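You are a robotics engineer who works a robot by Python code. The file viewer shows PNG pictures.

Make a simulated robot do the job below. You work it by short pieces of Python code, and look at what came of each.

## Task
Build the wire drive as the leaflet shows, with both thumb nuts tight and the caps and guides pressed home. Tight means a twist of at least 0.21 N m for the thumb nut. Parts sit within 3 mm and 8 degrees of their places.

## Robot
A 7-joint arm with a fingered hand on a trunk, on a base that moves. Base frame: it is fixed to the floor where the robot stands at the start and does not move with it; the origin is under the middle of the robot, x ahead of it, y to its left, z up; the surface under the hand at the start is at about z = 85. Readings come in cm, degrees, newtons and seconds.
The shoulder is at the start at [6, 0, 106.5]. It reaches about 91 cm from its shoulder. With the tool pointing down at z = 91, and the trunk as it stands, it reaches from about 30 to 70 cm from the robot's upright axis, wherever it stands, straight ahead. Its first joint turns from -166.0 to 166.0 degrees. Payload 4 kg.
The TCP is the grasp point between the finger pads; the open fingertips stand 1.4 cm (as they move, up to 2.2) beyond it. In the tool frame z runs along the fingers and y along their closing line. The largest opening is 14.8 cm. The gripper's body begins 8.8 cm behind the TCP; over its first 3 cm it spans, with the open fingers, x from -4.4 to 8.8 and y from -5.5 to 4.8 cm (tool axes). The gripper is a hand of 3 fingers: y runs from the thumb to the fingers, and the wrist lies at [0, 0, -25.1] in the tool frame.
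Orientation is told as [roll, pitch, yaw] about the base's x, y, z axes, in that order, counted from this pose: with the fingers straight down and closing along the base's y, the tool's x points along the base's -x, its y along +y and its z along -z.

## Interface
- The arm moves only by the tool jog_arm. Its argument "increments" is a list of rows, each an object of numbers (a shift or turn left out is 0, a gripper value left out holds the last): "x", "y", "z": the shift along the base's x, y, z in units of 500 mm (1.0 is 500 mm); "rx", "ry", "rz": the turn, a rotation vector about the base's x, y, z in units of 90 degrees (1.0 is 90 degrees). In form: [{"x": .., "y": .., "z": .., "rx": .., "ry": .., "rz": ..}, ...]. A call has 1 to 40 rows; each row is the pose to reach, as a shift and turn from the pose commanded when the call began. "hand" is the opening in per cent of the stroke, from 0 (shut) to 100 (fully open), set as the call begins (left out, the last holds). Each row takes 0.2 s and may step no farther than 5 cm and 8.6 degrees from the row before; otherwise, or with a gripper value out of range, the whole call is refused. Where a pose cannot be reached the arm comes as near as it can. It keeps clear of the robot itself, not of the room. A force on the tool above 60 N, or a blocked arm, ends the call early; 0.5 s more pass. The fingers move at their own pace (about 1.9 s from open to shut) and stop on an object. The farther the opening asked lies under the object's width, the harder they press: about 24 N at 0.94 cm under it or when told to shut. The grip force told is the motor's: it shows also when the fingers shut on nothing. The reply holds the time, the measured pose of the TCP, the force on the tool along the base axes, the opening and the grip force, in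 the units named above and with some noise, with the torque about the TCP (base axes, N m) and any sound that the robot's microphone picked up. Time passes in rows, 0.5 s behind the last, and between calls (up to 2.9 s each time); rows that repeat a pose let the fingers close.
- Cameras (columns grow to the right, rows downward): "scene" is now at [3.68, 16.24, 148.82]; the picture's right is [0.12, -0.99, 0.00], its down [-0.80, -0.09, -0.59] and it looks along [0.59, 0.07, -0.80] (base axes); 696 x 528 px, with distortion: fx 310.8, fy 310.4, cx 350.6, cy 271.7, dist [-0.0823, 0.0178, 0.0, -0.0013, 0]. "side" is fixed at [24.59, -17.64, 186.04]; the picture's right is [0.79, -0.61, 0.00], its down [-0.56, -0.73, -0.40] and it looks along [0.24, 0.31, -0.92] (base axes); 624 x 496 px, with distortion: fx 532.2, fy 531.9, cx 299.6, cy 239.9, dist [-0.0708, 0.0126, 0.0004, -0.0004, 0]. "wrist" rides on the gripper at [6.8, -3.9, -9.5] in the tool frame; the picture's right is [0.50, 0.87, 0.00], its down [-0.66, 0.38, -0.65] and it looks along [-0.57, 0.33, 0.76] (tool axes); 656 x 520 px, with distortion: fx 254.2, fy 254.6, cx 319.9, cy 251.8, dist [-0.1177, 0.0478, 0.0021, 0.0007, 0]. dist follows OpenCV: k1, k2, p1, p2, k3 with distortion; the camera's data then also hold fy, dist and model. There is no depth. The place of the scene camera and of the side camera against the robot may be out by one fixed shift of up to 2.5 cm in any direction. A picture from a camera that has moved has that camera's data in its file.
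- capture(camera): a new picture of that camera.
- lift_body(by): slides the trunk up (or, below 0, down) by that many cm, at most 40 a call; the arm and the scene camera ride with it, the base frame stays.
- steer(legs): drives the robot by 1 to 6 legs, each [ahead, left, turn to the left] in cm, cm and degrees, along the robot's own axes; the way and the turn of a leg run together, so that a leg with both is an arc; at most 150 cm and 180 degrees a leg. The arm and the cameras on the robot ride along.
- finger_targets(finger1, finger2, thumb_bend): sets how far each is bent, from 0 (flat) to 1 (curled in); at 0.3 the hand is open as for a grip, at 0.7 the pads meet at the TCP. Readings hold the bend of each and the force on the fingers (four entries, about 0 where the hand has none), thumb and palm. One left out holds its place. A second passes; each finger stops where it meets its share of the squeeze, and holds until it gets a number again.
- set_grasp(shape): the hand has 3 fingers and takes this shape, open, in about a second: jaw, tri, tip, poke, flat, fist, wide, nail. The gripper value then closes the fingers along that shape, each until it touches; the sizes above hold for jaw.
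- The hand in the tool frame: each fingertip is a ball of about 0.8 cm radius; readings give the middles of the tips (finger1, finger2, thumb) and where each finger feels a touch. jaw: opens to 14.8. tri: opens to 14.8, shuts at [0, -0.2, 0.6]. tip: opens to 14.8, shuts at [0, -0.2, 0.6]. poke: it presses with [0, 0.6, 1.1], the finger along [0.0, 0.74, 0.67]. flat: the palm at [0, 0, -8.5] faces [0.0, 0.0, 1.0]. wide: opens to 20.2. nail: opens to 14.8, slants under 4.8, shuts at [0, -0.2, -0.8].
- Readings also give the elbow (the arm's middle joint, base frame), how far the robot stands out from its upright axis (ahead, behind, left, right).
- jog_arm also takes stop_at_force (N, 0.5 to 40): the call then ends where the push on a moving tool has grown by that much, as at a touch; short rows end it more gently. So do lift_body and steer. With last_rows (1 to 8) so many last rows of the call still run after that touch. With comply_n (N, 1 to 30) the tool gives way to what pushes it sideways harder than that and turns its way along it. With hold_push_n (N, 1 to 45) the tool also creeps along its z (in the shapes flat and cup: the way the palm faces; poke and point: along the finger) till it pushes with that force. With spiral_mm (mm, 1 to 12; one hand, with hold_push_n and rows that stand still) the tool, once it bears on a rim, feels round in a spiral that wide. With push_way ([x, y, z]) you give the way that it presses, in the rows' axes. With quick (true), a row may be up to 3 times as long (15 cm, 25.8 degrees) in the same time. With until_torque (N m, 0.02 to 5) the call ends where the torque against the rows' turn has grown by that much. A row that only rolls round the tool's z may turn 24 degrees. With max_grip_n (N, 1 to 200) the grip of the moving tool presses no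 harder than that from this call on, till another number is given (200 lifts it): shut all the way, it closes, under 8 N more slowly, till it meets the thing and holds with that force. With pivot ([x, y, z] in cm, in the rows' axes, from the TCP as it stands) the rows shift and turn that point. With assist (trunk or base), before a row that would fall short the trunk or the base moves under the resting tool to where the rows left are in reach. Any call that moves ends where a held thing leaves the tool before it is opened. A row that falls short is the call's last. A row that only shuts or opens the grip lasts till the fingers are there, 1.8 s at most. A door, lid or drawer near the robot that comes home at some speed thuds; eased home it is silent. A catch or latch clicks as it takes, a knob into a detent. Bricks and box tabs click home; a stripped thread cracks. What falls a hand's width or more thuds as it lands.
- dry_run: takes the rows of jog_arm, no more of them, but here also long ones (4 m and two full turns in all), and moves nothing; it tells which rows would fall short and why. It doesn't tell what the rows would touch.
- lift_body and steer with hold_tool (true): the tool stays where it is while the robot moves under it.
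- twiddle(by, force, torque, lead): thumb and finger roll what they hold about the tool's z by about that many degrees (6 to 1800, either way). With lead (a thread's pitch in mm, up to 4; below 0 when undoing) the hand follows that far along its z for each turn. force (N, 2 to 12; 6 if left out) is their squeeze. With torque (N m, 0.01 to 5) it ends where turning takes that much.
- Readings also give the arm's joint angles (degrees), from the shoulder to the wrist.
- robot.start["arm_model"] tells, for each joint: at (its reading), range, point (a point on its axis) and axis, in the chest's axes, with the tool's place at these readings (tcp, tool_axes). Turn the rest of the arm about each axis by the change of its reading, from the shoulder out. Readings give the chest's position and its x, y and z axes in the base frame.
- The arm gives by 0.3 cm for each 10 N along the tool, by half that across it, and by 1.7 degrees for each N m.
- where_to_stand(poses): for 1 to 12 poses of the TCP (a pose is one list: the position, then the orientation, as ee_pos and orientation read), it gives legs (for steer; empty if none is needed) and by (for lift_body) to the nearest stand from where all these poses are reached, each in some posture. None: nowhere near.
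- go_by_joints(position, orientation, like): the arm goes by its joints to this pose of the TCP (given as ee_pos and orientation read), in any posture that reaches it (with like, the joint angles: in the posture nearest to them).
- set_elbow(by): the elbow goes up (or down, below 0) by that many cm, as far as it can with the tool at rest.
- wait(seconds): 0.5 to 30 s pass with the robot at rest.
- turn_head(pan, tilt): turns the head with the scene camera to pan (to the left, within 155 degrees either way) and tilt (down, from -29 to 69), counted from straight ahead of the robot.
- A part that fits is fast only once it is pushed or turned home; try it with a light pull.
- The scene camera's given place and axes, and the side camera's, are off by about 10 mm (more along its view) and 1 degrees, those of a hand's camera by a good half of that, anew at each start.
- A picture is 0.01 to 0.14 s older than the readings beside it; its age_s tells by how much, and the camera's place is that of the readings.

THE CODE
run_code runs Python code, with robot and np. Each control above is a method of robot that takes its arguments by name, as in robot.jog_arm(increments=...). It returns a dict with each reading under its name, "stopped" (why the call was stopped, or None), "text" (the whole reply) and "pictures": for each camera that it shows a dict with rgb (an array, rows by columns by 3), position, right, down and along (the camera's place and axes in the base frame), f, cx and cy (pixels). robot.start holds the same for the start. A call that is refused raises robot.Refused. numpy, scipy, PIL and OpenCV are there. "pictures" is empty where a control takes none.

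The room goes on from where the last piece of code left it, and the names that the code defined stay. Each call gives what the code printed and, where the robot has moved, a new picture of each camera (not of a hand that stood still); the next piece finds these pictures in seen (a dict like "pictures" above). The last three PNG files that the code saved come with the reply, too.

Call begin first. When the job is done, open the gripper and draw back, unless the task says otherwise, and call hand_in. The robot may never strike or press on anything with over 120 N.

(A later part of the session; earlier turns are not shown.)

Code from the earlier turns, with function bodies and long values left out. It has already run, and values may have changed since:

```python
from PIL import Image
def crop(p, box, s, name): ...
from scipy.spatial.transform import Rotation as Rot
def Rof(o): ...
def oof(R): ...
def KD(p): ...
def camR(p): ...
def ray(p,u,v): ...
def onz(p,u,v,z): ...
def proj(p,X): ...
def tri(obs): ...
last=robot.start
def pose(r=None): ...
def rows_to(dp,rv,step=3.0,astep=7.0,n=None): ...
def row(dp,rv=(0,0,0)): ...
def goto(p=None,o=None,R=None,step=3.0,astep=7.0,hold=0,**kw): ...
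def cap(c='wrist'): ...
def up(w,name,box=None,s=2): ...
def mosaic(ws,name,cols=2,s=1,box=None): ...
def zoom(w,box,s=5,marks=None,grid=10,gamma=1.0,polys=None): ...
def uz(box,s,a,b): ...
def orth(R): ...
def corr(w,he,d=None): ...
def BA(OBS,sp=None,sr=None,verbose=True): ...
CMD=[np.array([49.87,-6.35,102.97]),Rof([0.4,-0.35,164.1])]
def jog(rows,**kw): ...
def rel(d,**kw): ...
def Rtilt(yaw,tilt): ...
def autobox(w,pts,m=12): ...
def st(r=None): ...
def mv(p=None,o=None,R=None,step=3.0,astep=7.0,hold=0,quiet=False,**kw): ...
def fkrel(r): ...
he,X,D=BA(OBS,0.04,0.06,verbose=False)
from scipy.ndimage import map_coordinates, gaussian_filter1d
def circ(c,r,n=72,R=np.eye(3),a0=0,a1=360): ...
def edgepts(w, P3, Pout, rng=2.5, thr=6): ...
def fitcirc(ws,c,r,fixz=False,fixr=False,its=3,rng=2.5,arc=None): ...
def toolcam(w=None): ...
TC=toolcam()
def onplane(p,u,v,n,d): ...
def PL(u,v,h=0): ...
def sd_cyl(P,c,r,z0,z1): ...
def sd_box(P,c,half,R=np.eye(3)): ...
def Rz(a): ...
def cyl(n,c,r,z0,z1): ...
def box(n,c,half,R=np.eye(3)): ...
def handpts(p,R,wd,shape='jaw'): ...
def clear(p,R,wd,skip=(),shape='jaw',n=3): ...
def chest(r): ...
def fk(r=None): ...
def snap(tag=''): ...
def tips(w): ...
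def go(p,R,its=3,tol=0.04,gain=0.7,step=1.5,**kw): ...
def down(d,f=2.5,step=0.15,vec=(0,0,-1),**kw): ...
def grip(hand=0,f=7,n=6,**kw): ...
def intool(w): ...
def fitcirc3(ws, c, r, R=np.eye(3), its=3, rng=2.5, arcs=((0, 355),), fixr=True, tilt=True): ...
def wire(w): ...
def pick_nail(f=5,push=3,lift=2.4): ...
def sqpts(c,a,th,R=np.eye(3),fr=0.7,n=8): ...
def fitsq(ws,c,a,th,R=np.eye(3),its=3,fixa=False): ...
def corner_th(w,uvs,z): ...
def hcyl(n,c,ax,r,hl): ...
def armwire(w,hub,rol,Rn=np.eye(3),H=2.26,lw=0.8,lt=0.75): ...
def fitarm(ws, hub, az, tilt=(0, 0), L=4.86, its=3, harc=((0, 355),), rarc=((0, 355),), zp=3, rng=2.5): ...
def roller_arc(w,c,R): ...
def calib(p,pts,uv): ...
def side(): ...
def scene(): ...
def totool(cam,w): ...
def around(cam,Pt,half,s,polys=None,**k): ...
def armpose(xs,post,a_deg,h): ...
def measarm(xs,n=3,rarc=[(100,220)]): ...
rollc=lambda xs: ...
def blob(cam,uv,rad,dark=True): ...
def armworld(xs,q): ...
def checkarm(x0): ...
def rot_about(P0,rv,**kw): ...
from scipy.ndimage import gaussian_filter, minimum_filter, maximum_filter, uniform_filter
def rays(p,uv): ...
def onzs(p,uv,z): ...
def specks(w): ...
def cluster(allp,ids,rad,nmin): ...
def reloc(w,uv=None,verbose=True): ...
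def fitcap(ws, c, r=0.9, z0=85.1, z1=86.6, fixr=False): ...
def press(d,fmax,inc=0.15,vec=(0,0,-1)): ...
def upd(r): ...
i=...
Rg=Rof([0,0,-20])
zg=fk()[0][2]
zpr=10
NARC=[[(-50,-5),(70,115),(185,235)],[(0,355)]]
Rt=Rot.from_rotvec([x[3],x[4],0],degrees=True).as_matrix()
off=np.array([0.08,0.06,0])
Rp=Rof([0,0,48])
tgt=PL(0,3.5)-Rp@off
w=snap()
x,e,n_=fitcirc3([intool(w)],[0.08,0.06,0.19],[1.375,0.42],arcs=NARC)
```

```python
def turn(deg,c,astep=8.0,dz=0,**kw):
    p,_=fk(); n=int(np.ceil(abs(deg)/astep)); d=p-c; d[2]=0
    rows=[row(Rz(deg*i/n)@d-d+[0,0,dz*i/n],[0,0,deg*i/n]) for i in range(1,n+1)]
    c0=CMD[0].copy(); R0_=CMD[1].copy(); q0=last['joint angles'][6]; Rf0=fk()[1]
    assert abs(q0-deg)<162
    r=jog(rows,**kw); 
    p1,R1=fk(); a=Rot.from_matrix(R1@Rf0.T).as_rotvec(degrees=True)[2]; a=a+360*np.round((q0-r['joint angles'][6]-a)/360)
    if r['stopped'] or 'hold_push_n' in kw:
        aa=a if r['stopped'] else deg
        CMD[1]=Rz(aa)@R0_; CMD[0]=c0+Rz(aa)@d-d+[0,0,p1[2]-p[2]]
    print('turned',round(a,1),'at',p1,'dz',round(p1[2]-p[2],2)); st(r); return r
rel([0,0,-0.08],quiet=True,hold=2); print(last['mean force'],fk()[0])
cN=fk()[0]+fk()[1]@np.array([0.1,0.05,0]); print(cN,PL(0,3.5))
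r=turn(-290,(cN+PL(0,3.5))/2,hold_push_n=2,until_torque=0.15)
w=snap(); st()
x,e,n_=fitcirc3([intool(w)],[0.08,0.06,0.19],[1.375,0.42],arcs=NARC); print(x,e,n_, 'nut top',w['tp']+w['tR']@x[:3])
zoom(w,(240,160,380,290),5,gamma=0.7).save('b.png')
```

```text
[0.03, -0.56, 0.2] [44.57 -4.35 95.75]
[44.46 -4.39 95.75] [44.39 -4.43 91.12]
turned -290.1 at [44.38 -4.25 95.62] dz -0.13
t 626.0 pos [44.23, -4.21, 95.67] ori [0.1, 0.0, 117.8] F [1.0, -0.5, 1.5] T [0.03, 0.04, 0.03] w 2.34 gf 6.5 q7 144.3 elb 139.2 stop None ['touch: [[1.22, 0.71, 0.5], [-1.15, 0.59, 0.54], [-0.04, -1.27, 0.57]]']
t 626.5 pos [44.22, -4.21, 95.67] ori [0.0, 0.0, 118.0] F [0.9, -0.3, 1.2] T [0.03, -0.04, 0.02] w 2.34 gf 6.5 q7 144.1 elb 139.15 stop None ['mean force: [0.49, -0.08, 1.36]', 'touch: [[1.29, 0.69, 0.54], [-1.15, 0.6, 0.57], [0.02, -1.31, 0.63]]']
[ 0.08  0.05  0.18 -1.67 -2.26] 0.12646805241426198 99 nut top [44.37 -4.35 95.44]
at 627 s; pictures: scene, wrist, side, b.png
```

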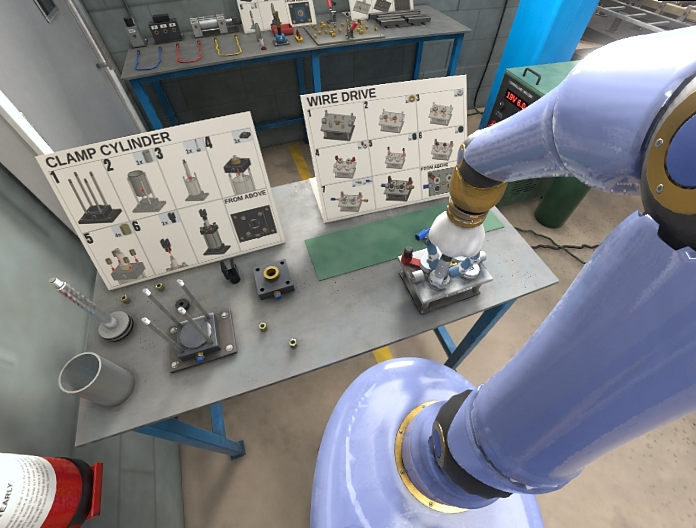

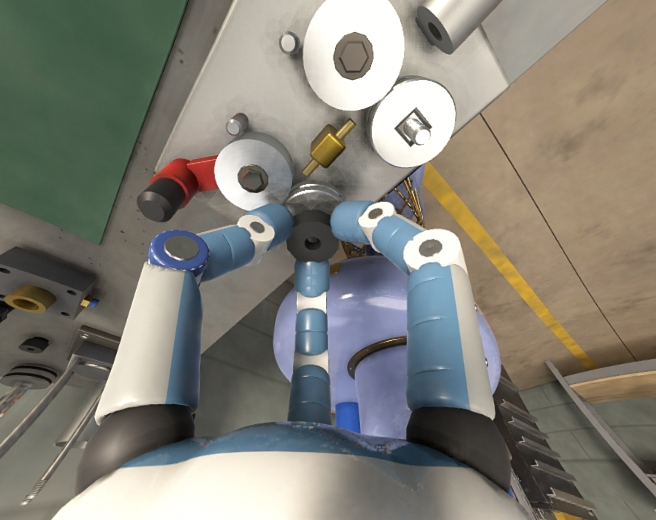

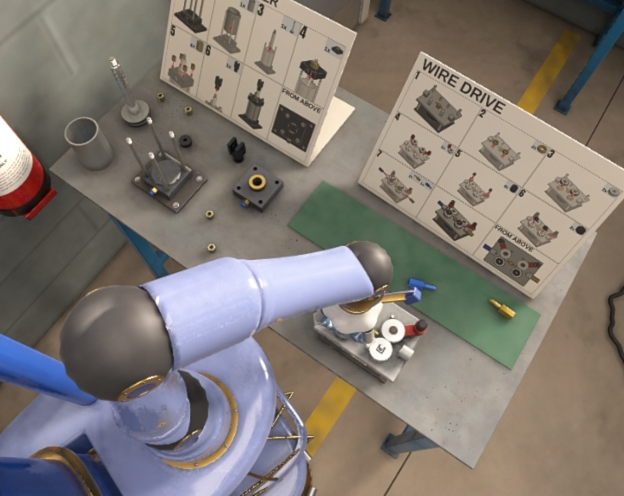

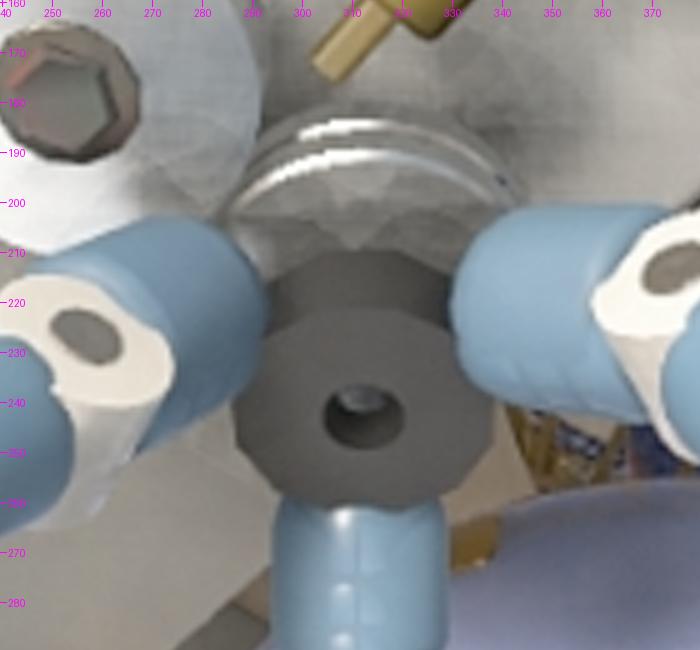

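```python
cyl('bolt1',PL(4.1,3.52),2,91,93.6); cyl('bolt2',PL(4.0,-3.54),2,91,93.6)
for wd in (2.4,3.6): print(wd,min(clear(PL(0,3.5,4.08),Rof([0,0,y]),wd,['shL'],n=1)[0] for y in range(0,120,5)),min(clear(PL(0,3.5,4.08),Rof([0,0,y]),wd,['shL','roll1','bolt1'],n=1)[0] for y in range(0,120,5)))
def nuttop(w=None):
    w=w or snap()
    x,e,n_=fitcirc3([intool(w)],[0.05,0.03,0.2],[1.375,0.42],arcs=NARC); return x,w['tp']+w['tR']@x[:3]
def stroke(cS,back=300,fwd=300,ut=0.12,gf=9,zoff=0.2):
    x,top=nuttop(); ztop=fk()[0][2]-x[2]
    jog([row([0,0,0])]*2,hand=24)
    turn(back,fk()[0].copy(),astep=8.4,dz=0.15) if back else None
    p,R=fk(); yaw=oof(R)[2]
    go([cS[0],cS[1],ztop+zoff],Rof([0,0,yaw]),its=1,gain=0.6,step=0.3)
    jog([row([0,0,0])]*7,hand=0,max_grip_n=gf); print('grip',last['grip_width'],last['finger forces'],last['mean force'])
    r=turn(-fwd,np.array(cS,float),hold_push_n=1.5,until_torque=ut)
    x,top=nuttop(); print('nut',x,'top',top,'T',last['wrist_torque'])
    return r
cS=PL(0.02,3.52)
r=stroke(cS,back=300,fwd=300)
if not r['stopped']: r=stroke(cS)
```

```text
2.4 (0.21, 'bolt1') (0.75, 'bossL')
3.6 (0.2, 'bolt1') (0.35, 'bossL')
turned 299.9 at [44.38 -4.31 95.74] dz 0.21
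t 636.0 pos [44.3, -4.32, 95.79] ori [0.2, -0.3, 57.9] F [0.2, 0.6, 0.7] T [0.0, 0.01, 0.0] w 3.45 gf 0.1 q7 -156.3 elb 139.33 stop None []
go: 1 at [44.39 -4.45 95.48] err [-0.02 -0.05 -0.16] ori [ 0.03  0.17 58.08] F [-0.25, -0.01, 0.37] w 3.45 q7 -156.2 None
grip 2.08 [5.6, 6.7, 0.0, 0.0, 6.4, 0.0] [0.26, 0.24, 0.03]
turned -300.2 at [44.43 -4.37 95.28] dz -0.19
t 648.6 pos [44.54, -4.21, 95.39] ori [-0.1, 0.0, 117.6] F [0.7, 0.1, 1.3] T [0.03, 0.03, 0.0] w 2.16 gf 6.5 q7 143.8 elb 139.31 stop None ['touch: [[1.22, 0.72, 0.59], [-1.24, 0.65, 0.56], [0.02, -1.34, 0.59]]']
nut [  0.18  -0.03   0.33   9.35 -42.67] top [44.54 -4.52 94.95] T [-0.02, -0.02, 0.01]
turned 300.2 at [44.47 -4.34 95.42] dz 0.14
t 658.6 pos [44.49, -4.35, 95.36] ori [-0.2, 0.2, 58.1] F [0.2, 0.8, -0.2] T [-0.03, 0.0, -0.03] w 3.63 gf 0.0 q7 -155.9 elb 139.26 stop None []
go: 1 at [44.38 -4.42 95.13] err [-0.02 -0.02 -0.15] ori [ 0.11 -0.28 58.47] F [0.41, -0.15, -0.22] w 3.63 q7 -157.3 None
grip 2.55 [7.8, 7.1, 0.1, 0.0, 6.3, 0.0] [-0.59, -0.03, 0.05]
turned -300.2 at [44.38 -4.45 94.92] dz -0.16
t 671.7 pos [44.35, -4.38, 94.79] ori [0.1, -0.1, 118.4] F [-0.7, -1.1, 1.3] T [-0.02, 0.03, 0.03] w 2.55 gf 9.1 q7 143.1 elb 138.96 stop None ['touch: [[1.09, 0.72, 0.48], [-1.23, 0.72, 0.5], [-0.02, -1.43, 0.52]]']
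nut [  0.28  -0.2   -0.23 -31.82 -18.71] top [44.71 -4.61 95.14] T [0.01, 0.03, 0.02]
at 672 s; pictures: scene, wrist, side
```

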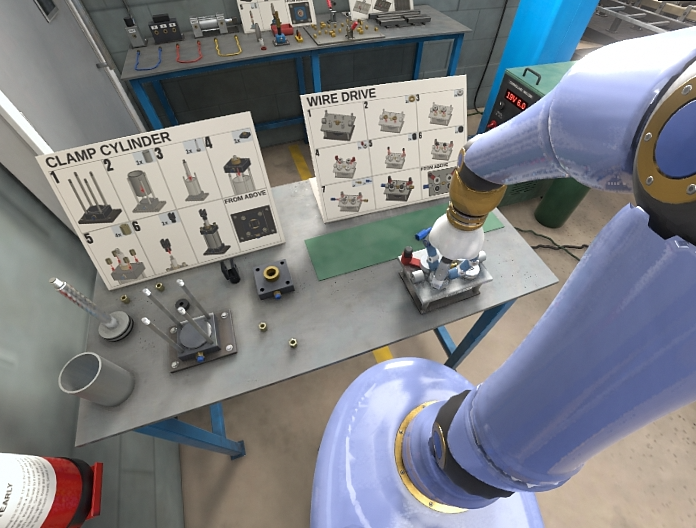

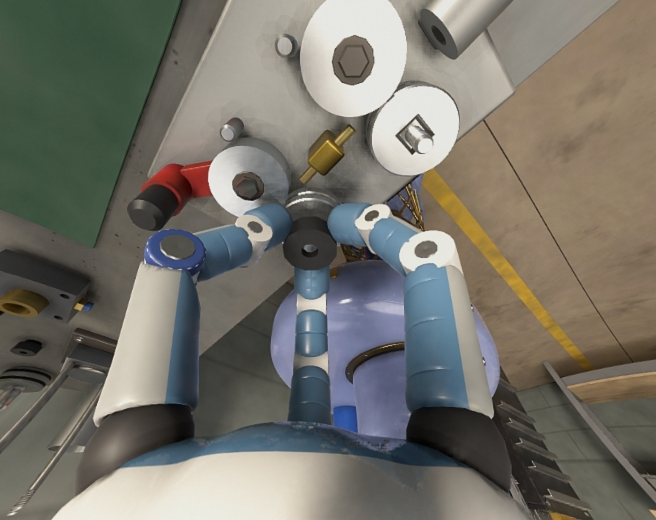

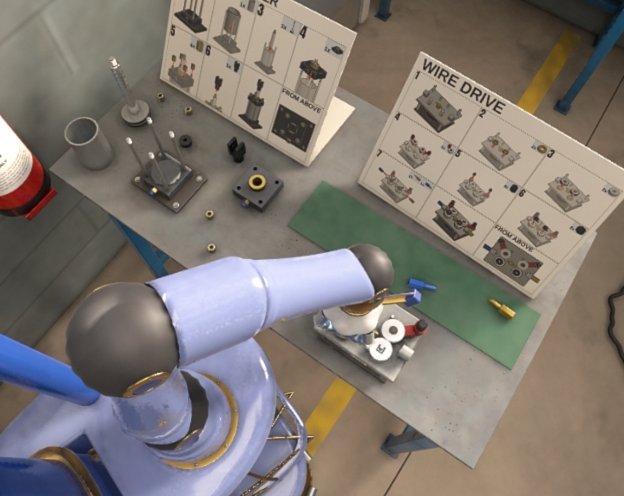

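```python
def nuttop(w=None):
    global zpr
    w=w or snap(); q=intool(w); g=gaussian_filter(w['rgb'].astype(float).mean(2),0.6)
    best=None
    for z in np.arange(-0.7,0.8,0.05):
      for yy in (-.1,0,.1):
        c=np.array([0.03,0.02,z])+yy*np.array([.5,.87,0]); sc=0
        for a0,a1 in NARC[0]:
            a=proj(q,circ(c,1.28,a0=a0,a1=a1,n=8)); b=proj(q,circ(c,1.47,a0=a0,a1=a1,n=8))
            sc+=np.minimum(np.abs(map_coordinates(g,a.T[::-1],order=1)-map_coordinates(g,b.T[::-1],order=1)),25).mean()
        a=proj(q,circ(c,.33,n=24)); b=proj(q,circ(c,.52,n=24)); sc+=2*np.minimum(np.abs(map_coordinates(g,a.T[::-1],order=1)-map_coordinates(g,b.T[::-1],order=1)),25).mean()
        if best is None or sc>best[0]: best=(sc,c)
    zpr=30; x,e,n_=fitcirc3([q],best[1],[1.375,0.42],arcs=NARC,tilt=False,rng=1.5)
    return x,w['tp']+w['tR']@x[:3]
w=snap(); x,top=nuttop(w); print(x,top,last['mean force'],last.get('touch'))
zoom(w,(250,180,370,290),6,gamma=0.7,polys=[proj(TC,circ(x[:3],r_)) for r_ in (1.375,.42)]).save('b.png')
```

```text
[ 0.   -0.05 -0.41  0.    0.  ] [44.44 -4.44 95.33] [-0.09, -0.17, 1.92] [[1.17, 0.73, 0.49], [-1.23, 0.75, 0.56], [0.06, -1.42, 0.5]]
at 673 s; pictures: scene, wrist, side, b.png
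```

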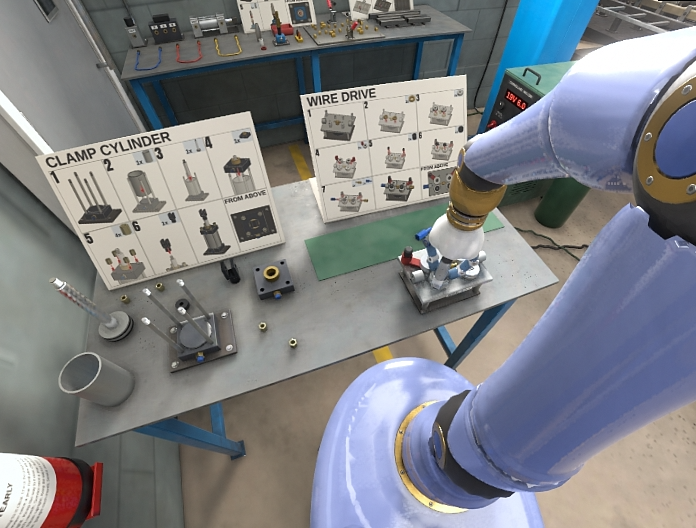

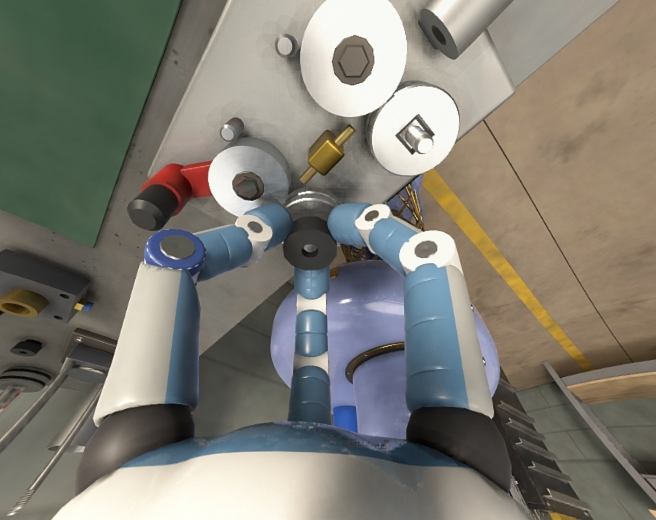

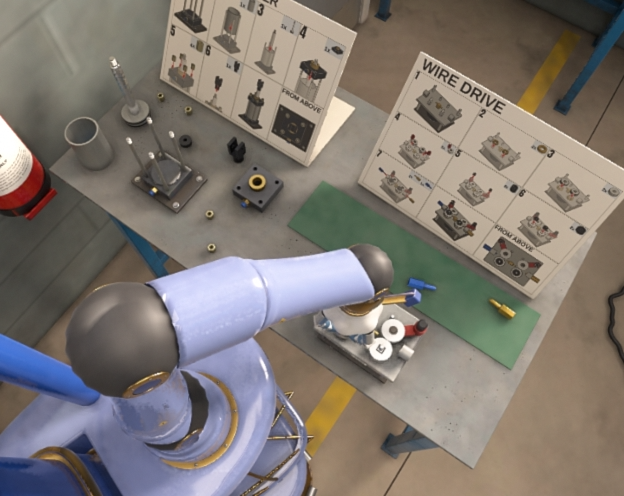

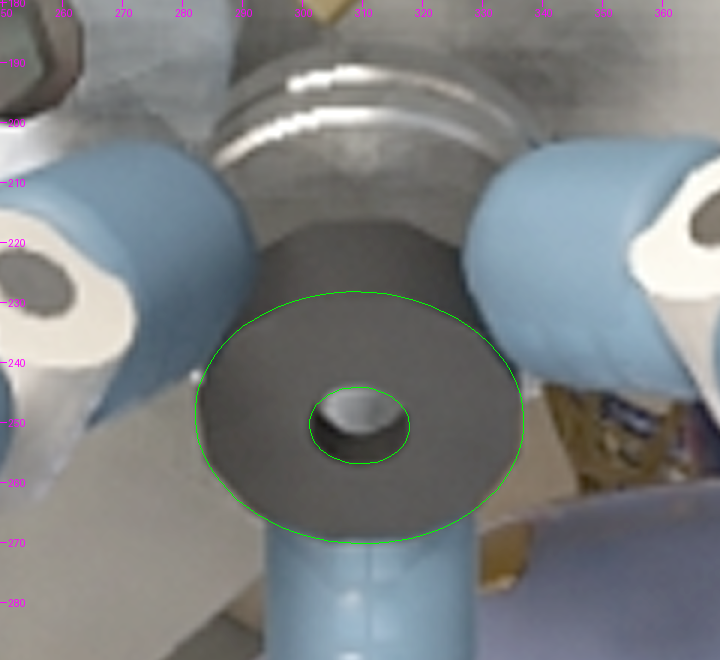

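```python
def stroke(cS,back=300,fwd=300,ut=0.12,gf=10):
    x,top=nuttop(); ztop=top[2]; z=max(95.17,ztop+0.05)
    jog([row([0,0,0])]*2,hand=24)
    rel([0,0,z+0.1-fk()[0][2]],quiet=True)
    turn(back,fk()[0].copy(),astep=8.4)
    p,R=fk(); yaw=oof(R)[2]
    go([cS[0],cS[1],z+0.05],Rof([0,0,yaw]),its=1,gain=0.5,step=0.3)
    jog([row([0,0,0])]*7,hand=0,max_grip_n=gf); print('grip',last['grip_width'],last['finger forces'],last['mean force'])
    r=turn(-fwd,np.array(cS,float),hold_push_n=1.5,until_torque=ut)
    x,top=nuttop(); print('nut',x,'top',top,'T',last['wrist_torque'])
    return r
for i in range(3):
    r=stroke(cS)
    if r['stopped']: break
w=snap(); zoom(w,(250,180,370,290),6,gamma=0.7).save('b.png')
```

```text
turned 299.8 at [44.49 -4.49 95.46] dz 0.01
t 683.3 pos [44.41, -4.32, 95.42] ori [0.0, 0.0, 58.1] F [-0.9, -0.8, -0.7] T [0.01, 0.0, 0.0] w 3.74 gf 0.2 q7 -156.5 elb 139.27 stop None []
go: 1 at [44.5  -4.47 95.22] err [ 0.1  -0.07 -0.2 ] ori [-0.02  0.02 58.14] F [0.26, -0.33, 0.07] w 3.74 q7 -156.5 None
grip 2.42 [8.9, 9.0, 0.1, 0.0, 7.2, 0.1] [-0.65, 0.2, 0.12]
turned -300.0 at [44.46 -4.39 95.06] dz -0.16
t 695.9 pos [44.46, -4.35, 95.1] ori [0.2, -0.1, 118.2] F [-0.6, -0.4, 2.8] T [-0.02, 0.03, 0.02] w 2.44 gf 10.0 q7 143.5 elb 139.27 stop None ['touch: [[1.24, 0.68, 0.64], [-1.21, 0.7, 0.68], [0.06, -1.3, 0.49]]']
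nut [-0.01  0.08 -0.14 -0.   -0.  ] top [44.43 -4.42 95.2 ] T [0.0, 0.01, 0.0]
turned 300.2 at [44.51 -4.4  95.25] dz -0.01
t 706.7 pos [44.59, -4.42, 95.26] ori [0.3, -0.1, 58.5] F [-0.4, 0.7, 0.5] T [0.02, 0.0, -0.01] w 3.41 gf 0.1 q7 -157.0 elb 139.19 stop None []
go: 1 at [44.39 -4.49 95.01] err [-0.01 -0.09 -0.29] ori [ 0.22 -0.03 58.31] F [-0.15, -0.2, -0.17] w 3.41 q7 -157.0 None
grip 2.32 [8.7, 9.1, 0.1, 0.0, 8.1, 0.0] [-0.21, 0.37, -0.02]
turned -286.8 at [44.42 -4.33 94.87] dz -0.14
t 719.3 pos [44.43, -4.21, 94.89] ori [0.1, 0.0, 131.5] F [-1.0, -0.8, 1.8] T [0.0, 0.05, 0.11] w 2.34 gf 9.9 q7 130.3 elb 139.01 stop stopped in row 37: the torque grew by the amount asked; the commanded pose is now the measured one ['touch: [[1.14, 0.73, 0.56], [-1.32, 0.65, 0.81], [-0.05, -1.33, 0.55]]', 'stopped in row 37: the torque grew by the amount asked; the commanded pose is now the measured one']
nut [-0.09  0.11 -0.1   0.    0.  ] top [44.36 -4.35 95.02] T [0.02, 0.08, 0.12]
at 720 s; pictures: scene, wrist, side, b.png
```

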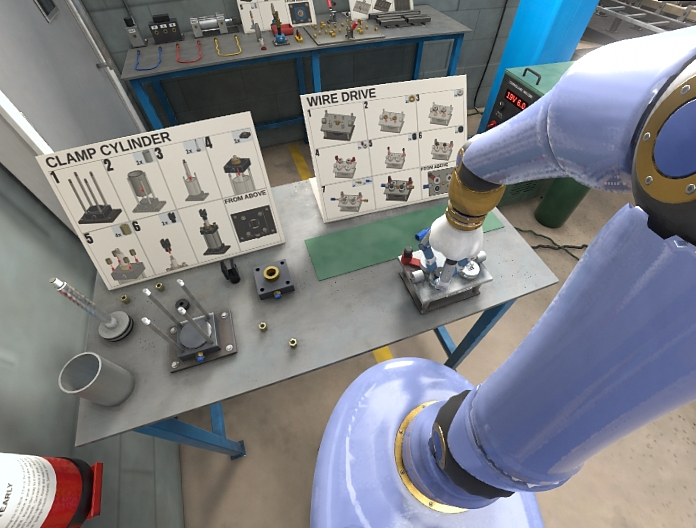

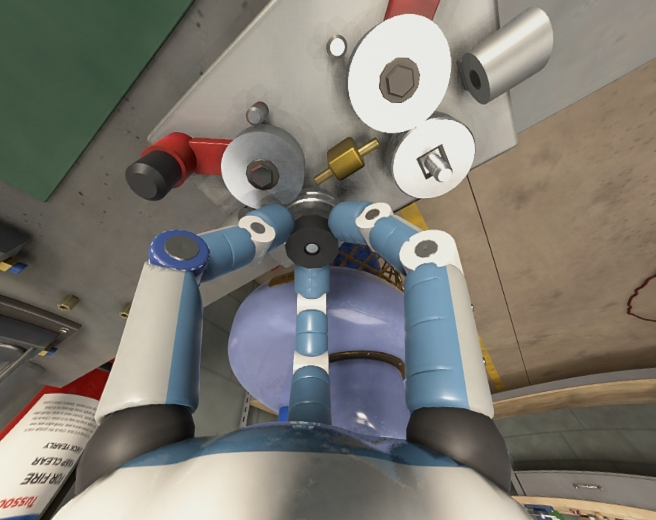

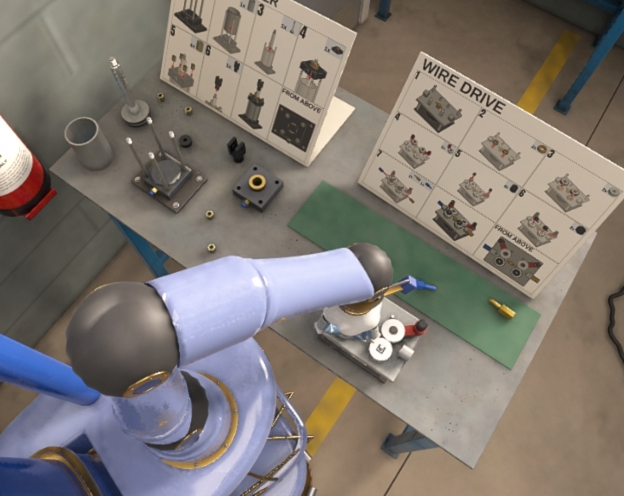

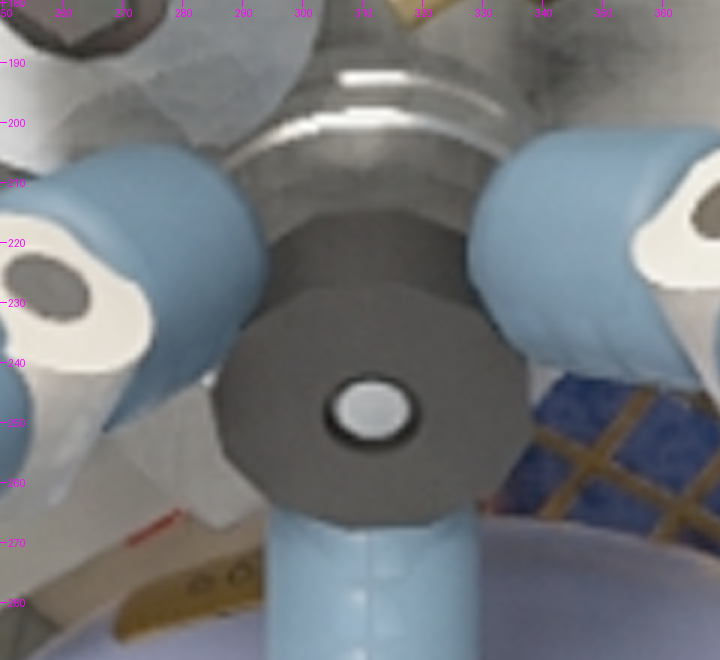

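```python
def Tz(n=5):
    v=[upd(robot.wait(seconds=0.5)) for i in range(n)]
    return np.mean([r['wrist_torque'] for r in v],0),np.mean([r['mean force'] for r in v],0)
jog([row([0,0,0])]*2,hand=24)
rel([0,0,0.45],quiet=True)
turn(180,fk()[0].copy(),astep=8.4)
yaw=oof(fk()[1])[2]
go([cS[0],cS[1],95.15],Rof([0,0,yaw]),its=2,gain=0.5,step=0.3)
T0,F0=Tz(); print('free',T0,F0)
jog([row([0,0,0])]*8,hand=0,max_grip_n=20); print(Tz(),last['finger forces'],last.get('touch'))
def tighten(cS,target=0.31,step=3,nmax=14):
    for i in range(nmax):
        p,_=fk(); d=p-cS; d[2]=0
        jog([row(Rz(-step)@d-d,[0,0,-step])]*2); T_,F_=Tz(3)
        print('yaw',round(oof(fk()[1])[2],1),'T',T_,'F',F_,'ff',last['finger forces'],'w',last['grip_width'])
        if T_[2]>target: return True
    return False
Wn0=snap()
ok=tighten(cS)
w=snap(); Image.fromarray(np.hstack([np.array(zoom(q,(260,200,360,290),6,gamma=0.7)) for q in (Wn0,w)])).save('b.png')
```

```text
turned 180.1 at [44.56 -4.32 95.31] dz 0.05
t 727.1 pos [44.42, -4.24, 95.3] ori [0.2, 0.1, -48.7] F [-0.3, -0.1, -0.5] T [0.01, -0.01, 0.01] w 3.58 gf 0.2 q7 -49.9 elb 139.23 stop None []
go: 2 at [44.46 -4.42 94.97] err [ 0.05 -0.02 -0.18] ori [  0.12   0.09 -48.76] F [-0.14, 0.34, 0.02] w 3.55 q7 -49.9 None
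free [-0.02  0.01  0.  ] [ 0.07 -0.05 -0.17]
(array([-0.02,  0.04,  0.03]), array([-0.4 , -1.16, -0.09])) [14.0, 14.1, 0.0, 0.0, 16.0, 0.0] [[1.2, 0.7, 0.42], [-1.14, 0.61, 0.52], [-0.03, -1.36, 0.61]]
yaw -51.5 T [-0.03  0.02  0.1 ] F [-0.54 -2.76  0.05] ff [17.2, 17.9, 0.0, 0.0, 21.0, 0.0] w 2.27
yaw -54.8 T [-0.02  0.01  0.11] F [-0.17 -0.22  0.14] ff [18.0, 17.9, 0.0, 0.1, 20.1, 0.0] w 2.27
yaw -57.5 T [-0.03  0.02  0.07] F [ 0.05 -0.29 -0.16] ff [17.9, 17.3, 0.0, 0.0, 19.7, 0.0] w 2.26
yaw -60.3 T [0.   0.03 0.12] F [-0.13 -1.05  0.13] ff [17.7, 17.5, 0.1, 0.1, 20.0, 0.0] w 2.26
yaw -63.4 T [-0.02  0.01  0.13] F [-0.55 -0.39 -0.02] ff [18.0, 17.8, 0.0, 0.1, 19.4, 0.1] w 2.25
yaw -66.3 T [0.03 0.03 0.15] F [-0.65 -0.21  0.08] ff [17.9, 18.0, 0.1, 0.0, 19.4, 0.1] w 2.25
yaw -69.6 T [-0.02  0.05  0.16] F [-0.27 -2.52 -0.12] ff [17.3, 19.0, 0.0, 0.0, 21.0, 0.1] w 2.26
yaw -72.3 T [0.02 0.04 0.16] F [-0.24 -1.07  0.01] ff [17.9, 18.2, 0.1, 0.0, 20.4, 0.0] w 2.26
yaw -75.3 T [-0.01  0.03  0.15] F [-0.35 -0.67  0.15] ff [18.7, 18.6, 0.0, 0.0, 20.6, 0.0] w 2.3
yaw -78.4 T [0.02 0.02 0.19] F [-0.62 -0.41 -0.09] ff [18.1, 18.7, 0.0, 0.0, 20.4, 0.0] w 2.3
yaw -81.5 T [0.01 0.03 0.2 ] F [-0.37 -0.56  0.07] ff [18.4, 19.0, 0.0, 0.1, 20.6, 0.1] w 2.24
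yaw -84.7 T [ 0.02 -0.02  0.19] F [ 2.5  -0.76  0.06] ff [19.0, 20.0, 0.0, 0.0, 18.9, 0.1] w 2.24
yaw -87.3 T [0.02 0.01 0.21] F [ 3.13 -0.73  0.1 ] ff [19.3, 19.7, 0.0, 0.1, 18.7, 0.0] w 2.24
yaw -90.5 T [-0.    0.04  0.22] F [ 0.55 -0.58  0.01] ff [19.2, 19.1, 0.1, 0.1, 20.7, 0.0] w 2.18
at 769 s; pictures: scene, wrist, side, b.png
```

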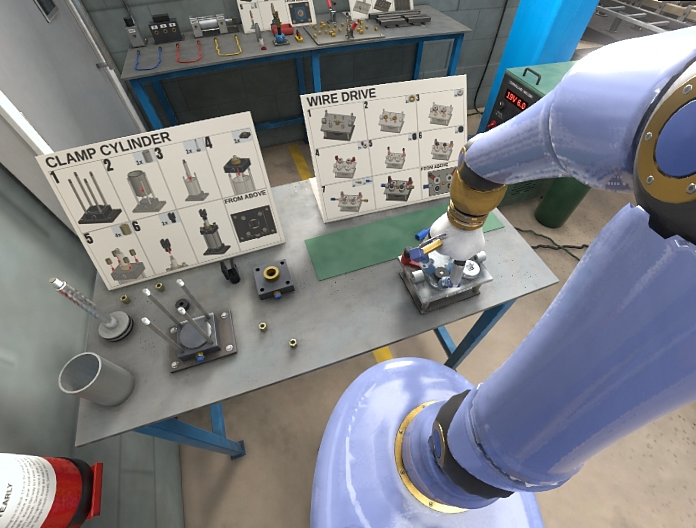

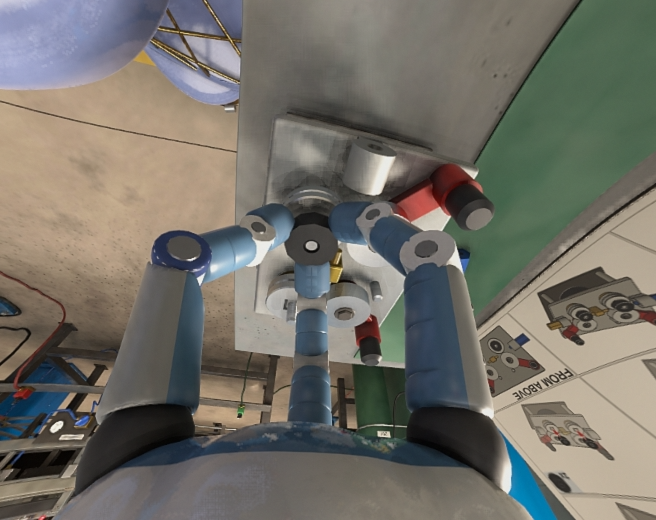

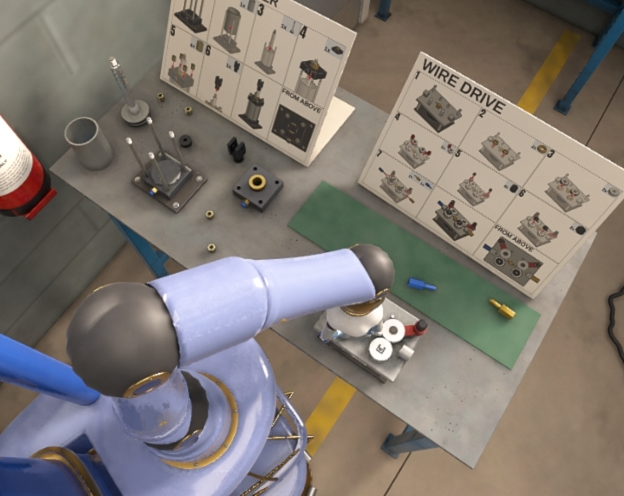

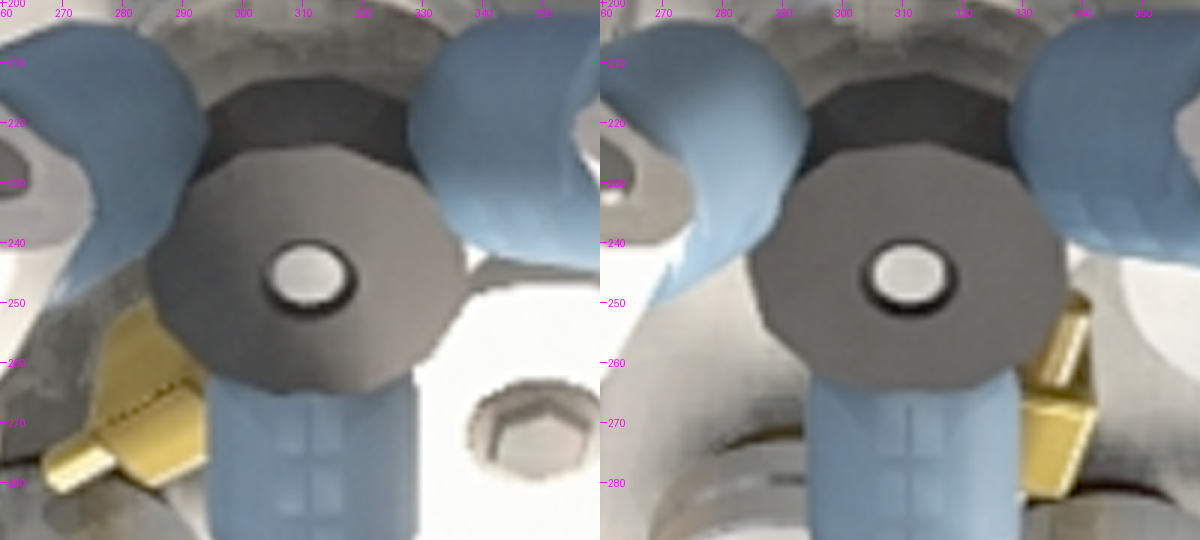

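```python
ok=tighten(cS,target=0.305,step=4,nmax=10)
T_,F_=Tz(10); print('held',T_,F_)
w=snap(); s_=side()
Image.fromarray(np.hstack([np.array(zoom(q,(260,200,360,290),6,gamma=0.7)) for q in (Wn0,w)])).save('b.png')
around(s_,PL(3,0,0),65,6,wire(s_),grid=0).save('a.png')
```

```text
yaw -94.4 T [0.01 0.03 0.23] F [-1.1 -0.1 -0.2] ff [19.0, 18.8, 0.0, 0.0, 21.0, 0.1] w 2.18
yaw -98.2 T [0.   0.02 0.27] F [-0.33 -0.59  0.06] ff [19.1, 18.8, 0.1, 0.1, 20.8, 0.1] w 2.28
yaw -102.4 T [0.   0.02 0.28] F [-0.39 -0.16 -0.02] ff [19.3, 18.9, 0.0, 0.1, 21.2, 0.0] w 2.29
yaw -106.2 T [0.02 0.02 0.3 ] F [-0.41 -0.46 -0.12] ff [19.6, 19.2, 0.1, 0.0, 21.3, 0.1] w 2.29
yaw -110.3 T [0.04 0.02 0.32] F [-0.49 -0.5  -0.02] ff [19.6, 19.8, 0.0, 0.0, 21.4, 0.0] w 2.29
held [0.02 0.01 0.31] [-0.32 -0.51  0.07]
at 787 s; pictures: scene, wrist, side, b.png, a.png
```

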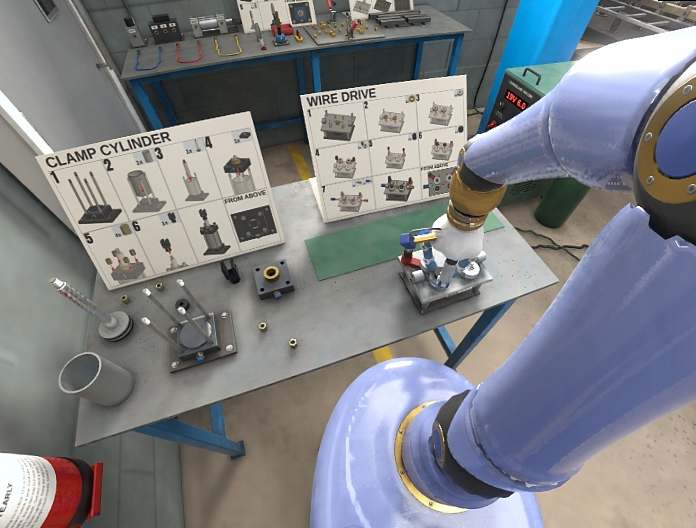

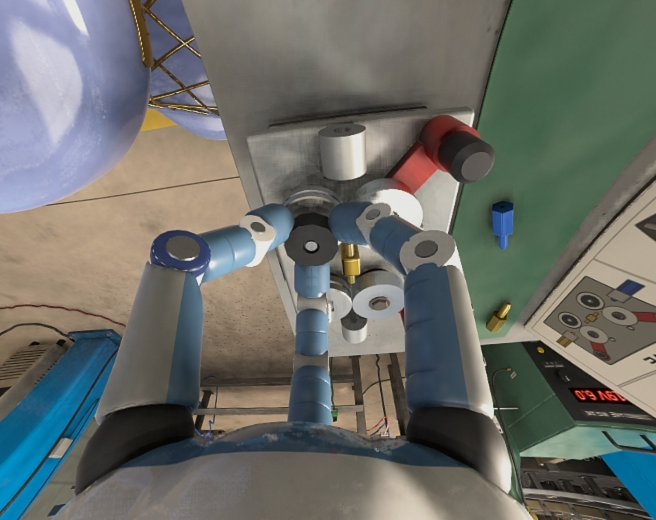

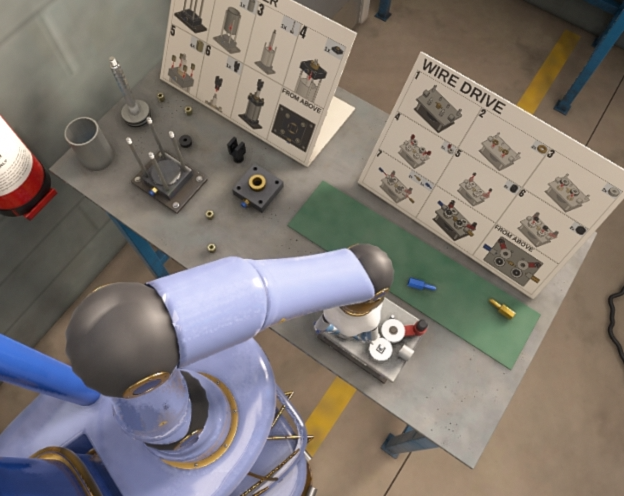

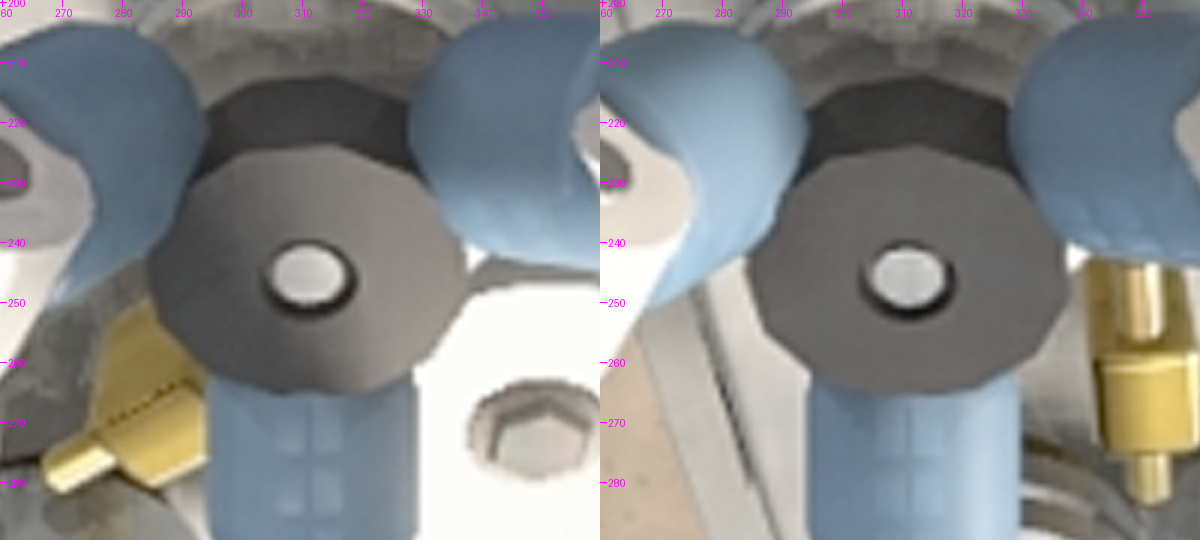

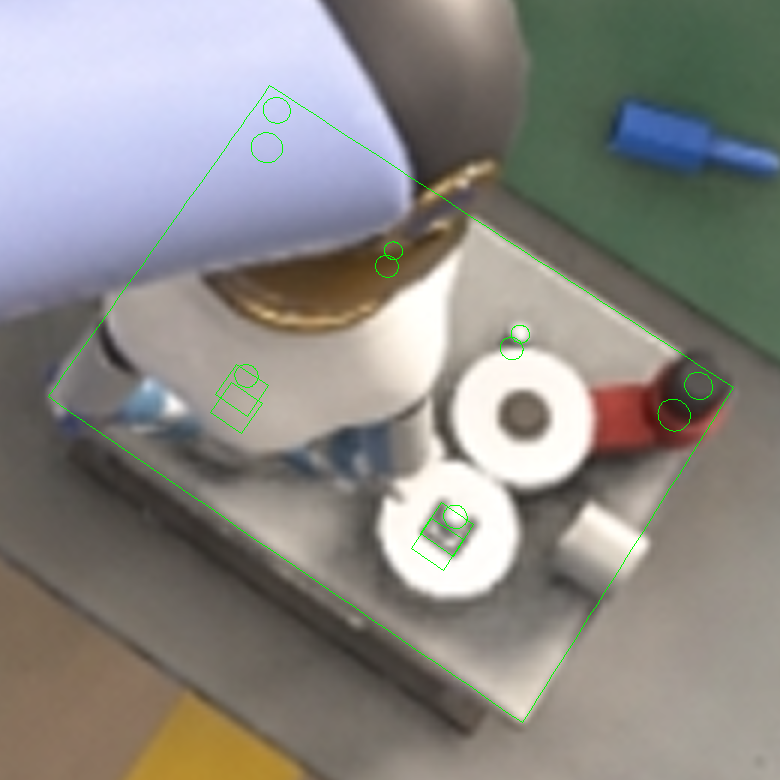

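```python
jog([row([0,0,0])]*3,hand=24,max_grip_n=10); st()
rel([0,0,8],step=1)
cyl('nutL',PL(0,3.5),1.4,91,95.0)
mv([50,-2,112],R=Rof([0,0,-30]))
s_=side(); c_=scene()
zoom(s_,(60,40,300,260),5,grid=0).save('a.png'); zoom(c_,(30,230,300,420),4.5,grid=0).save('b.png')
```

```text
t 788.3 pos [44.45, -4.43, 94.89] ori [-0.2, -0.1, -110.8] F [-1.2, 1.0, -0.2] T [0.02, 0.01, 0.01] w 3.46 gf 0.0 q7 12.3 elb 139.16 stop None ['mean force: [-0.17, -0.28, 0.38]']
t 790.9 pos [44.41, -4.48, 102.89] ori [-0.2, -0.1, -110.8] F [0.2, 0.7, -0.4] T [0.03, -0.03, 0.0] w 3.46 gf 0.1 q7 13.4 elb 139.3 stop None []
t 793.8 pos [50.04, -2.21, 111.24] ori [0.0, 0.2, -30.3] F [0.7, -0.3, -0.4] T [-0.02, 0.02, -0.01] w 3.46 gf 0.0 q7 -63.1 elb 139.23 stop None []
at 794 s; pictures: scene, wrist, side, a.png, b.png
```

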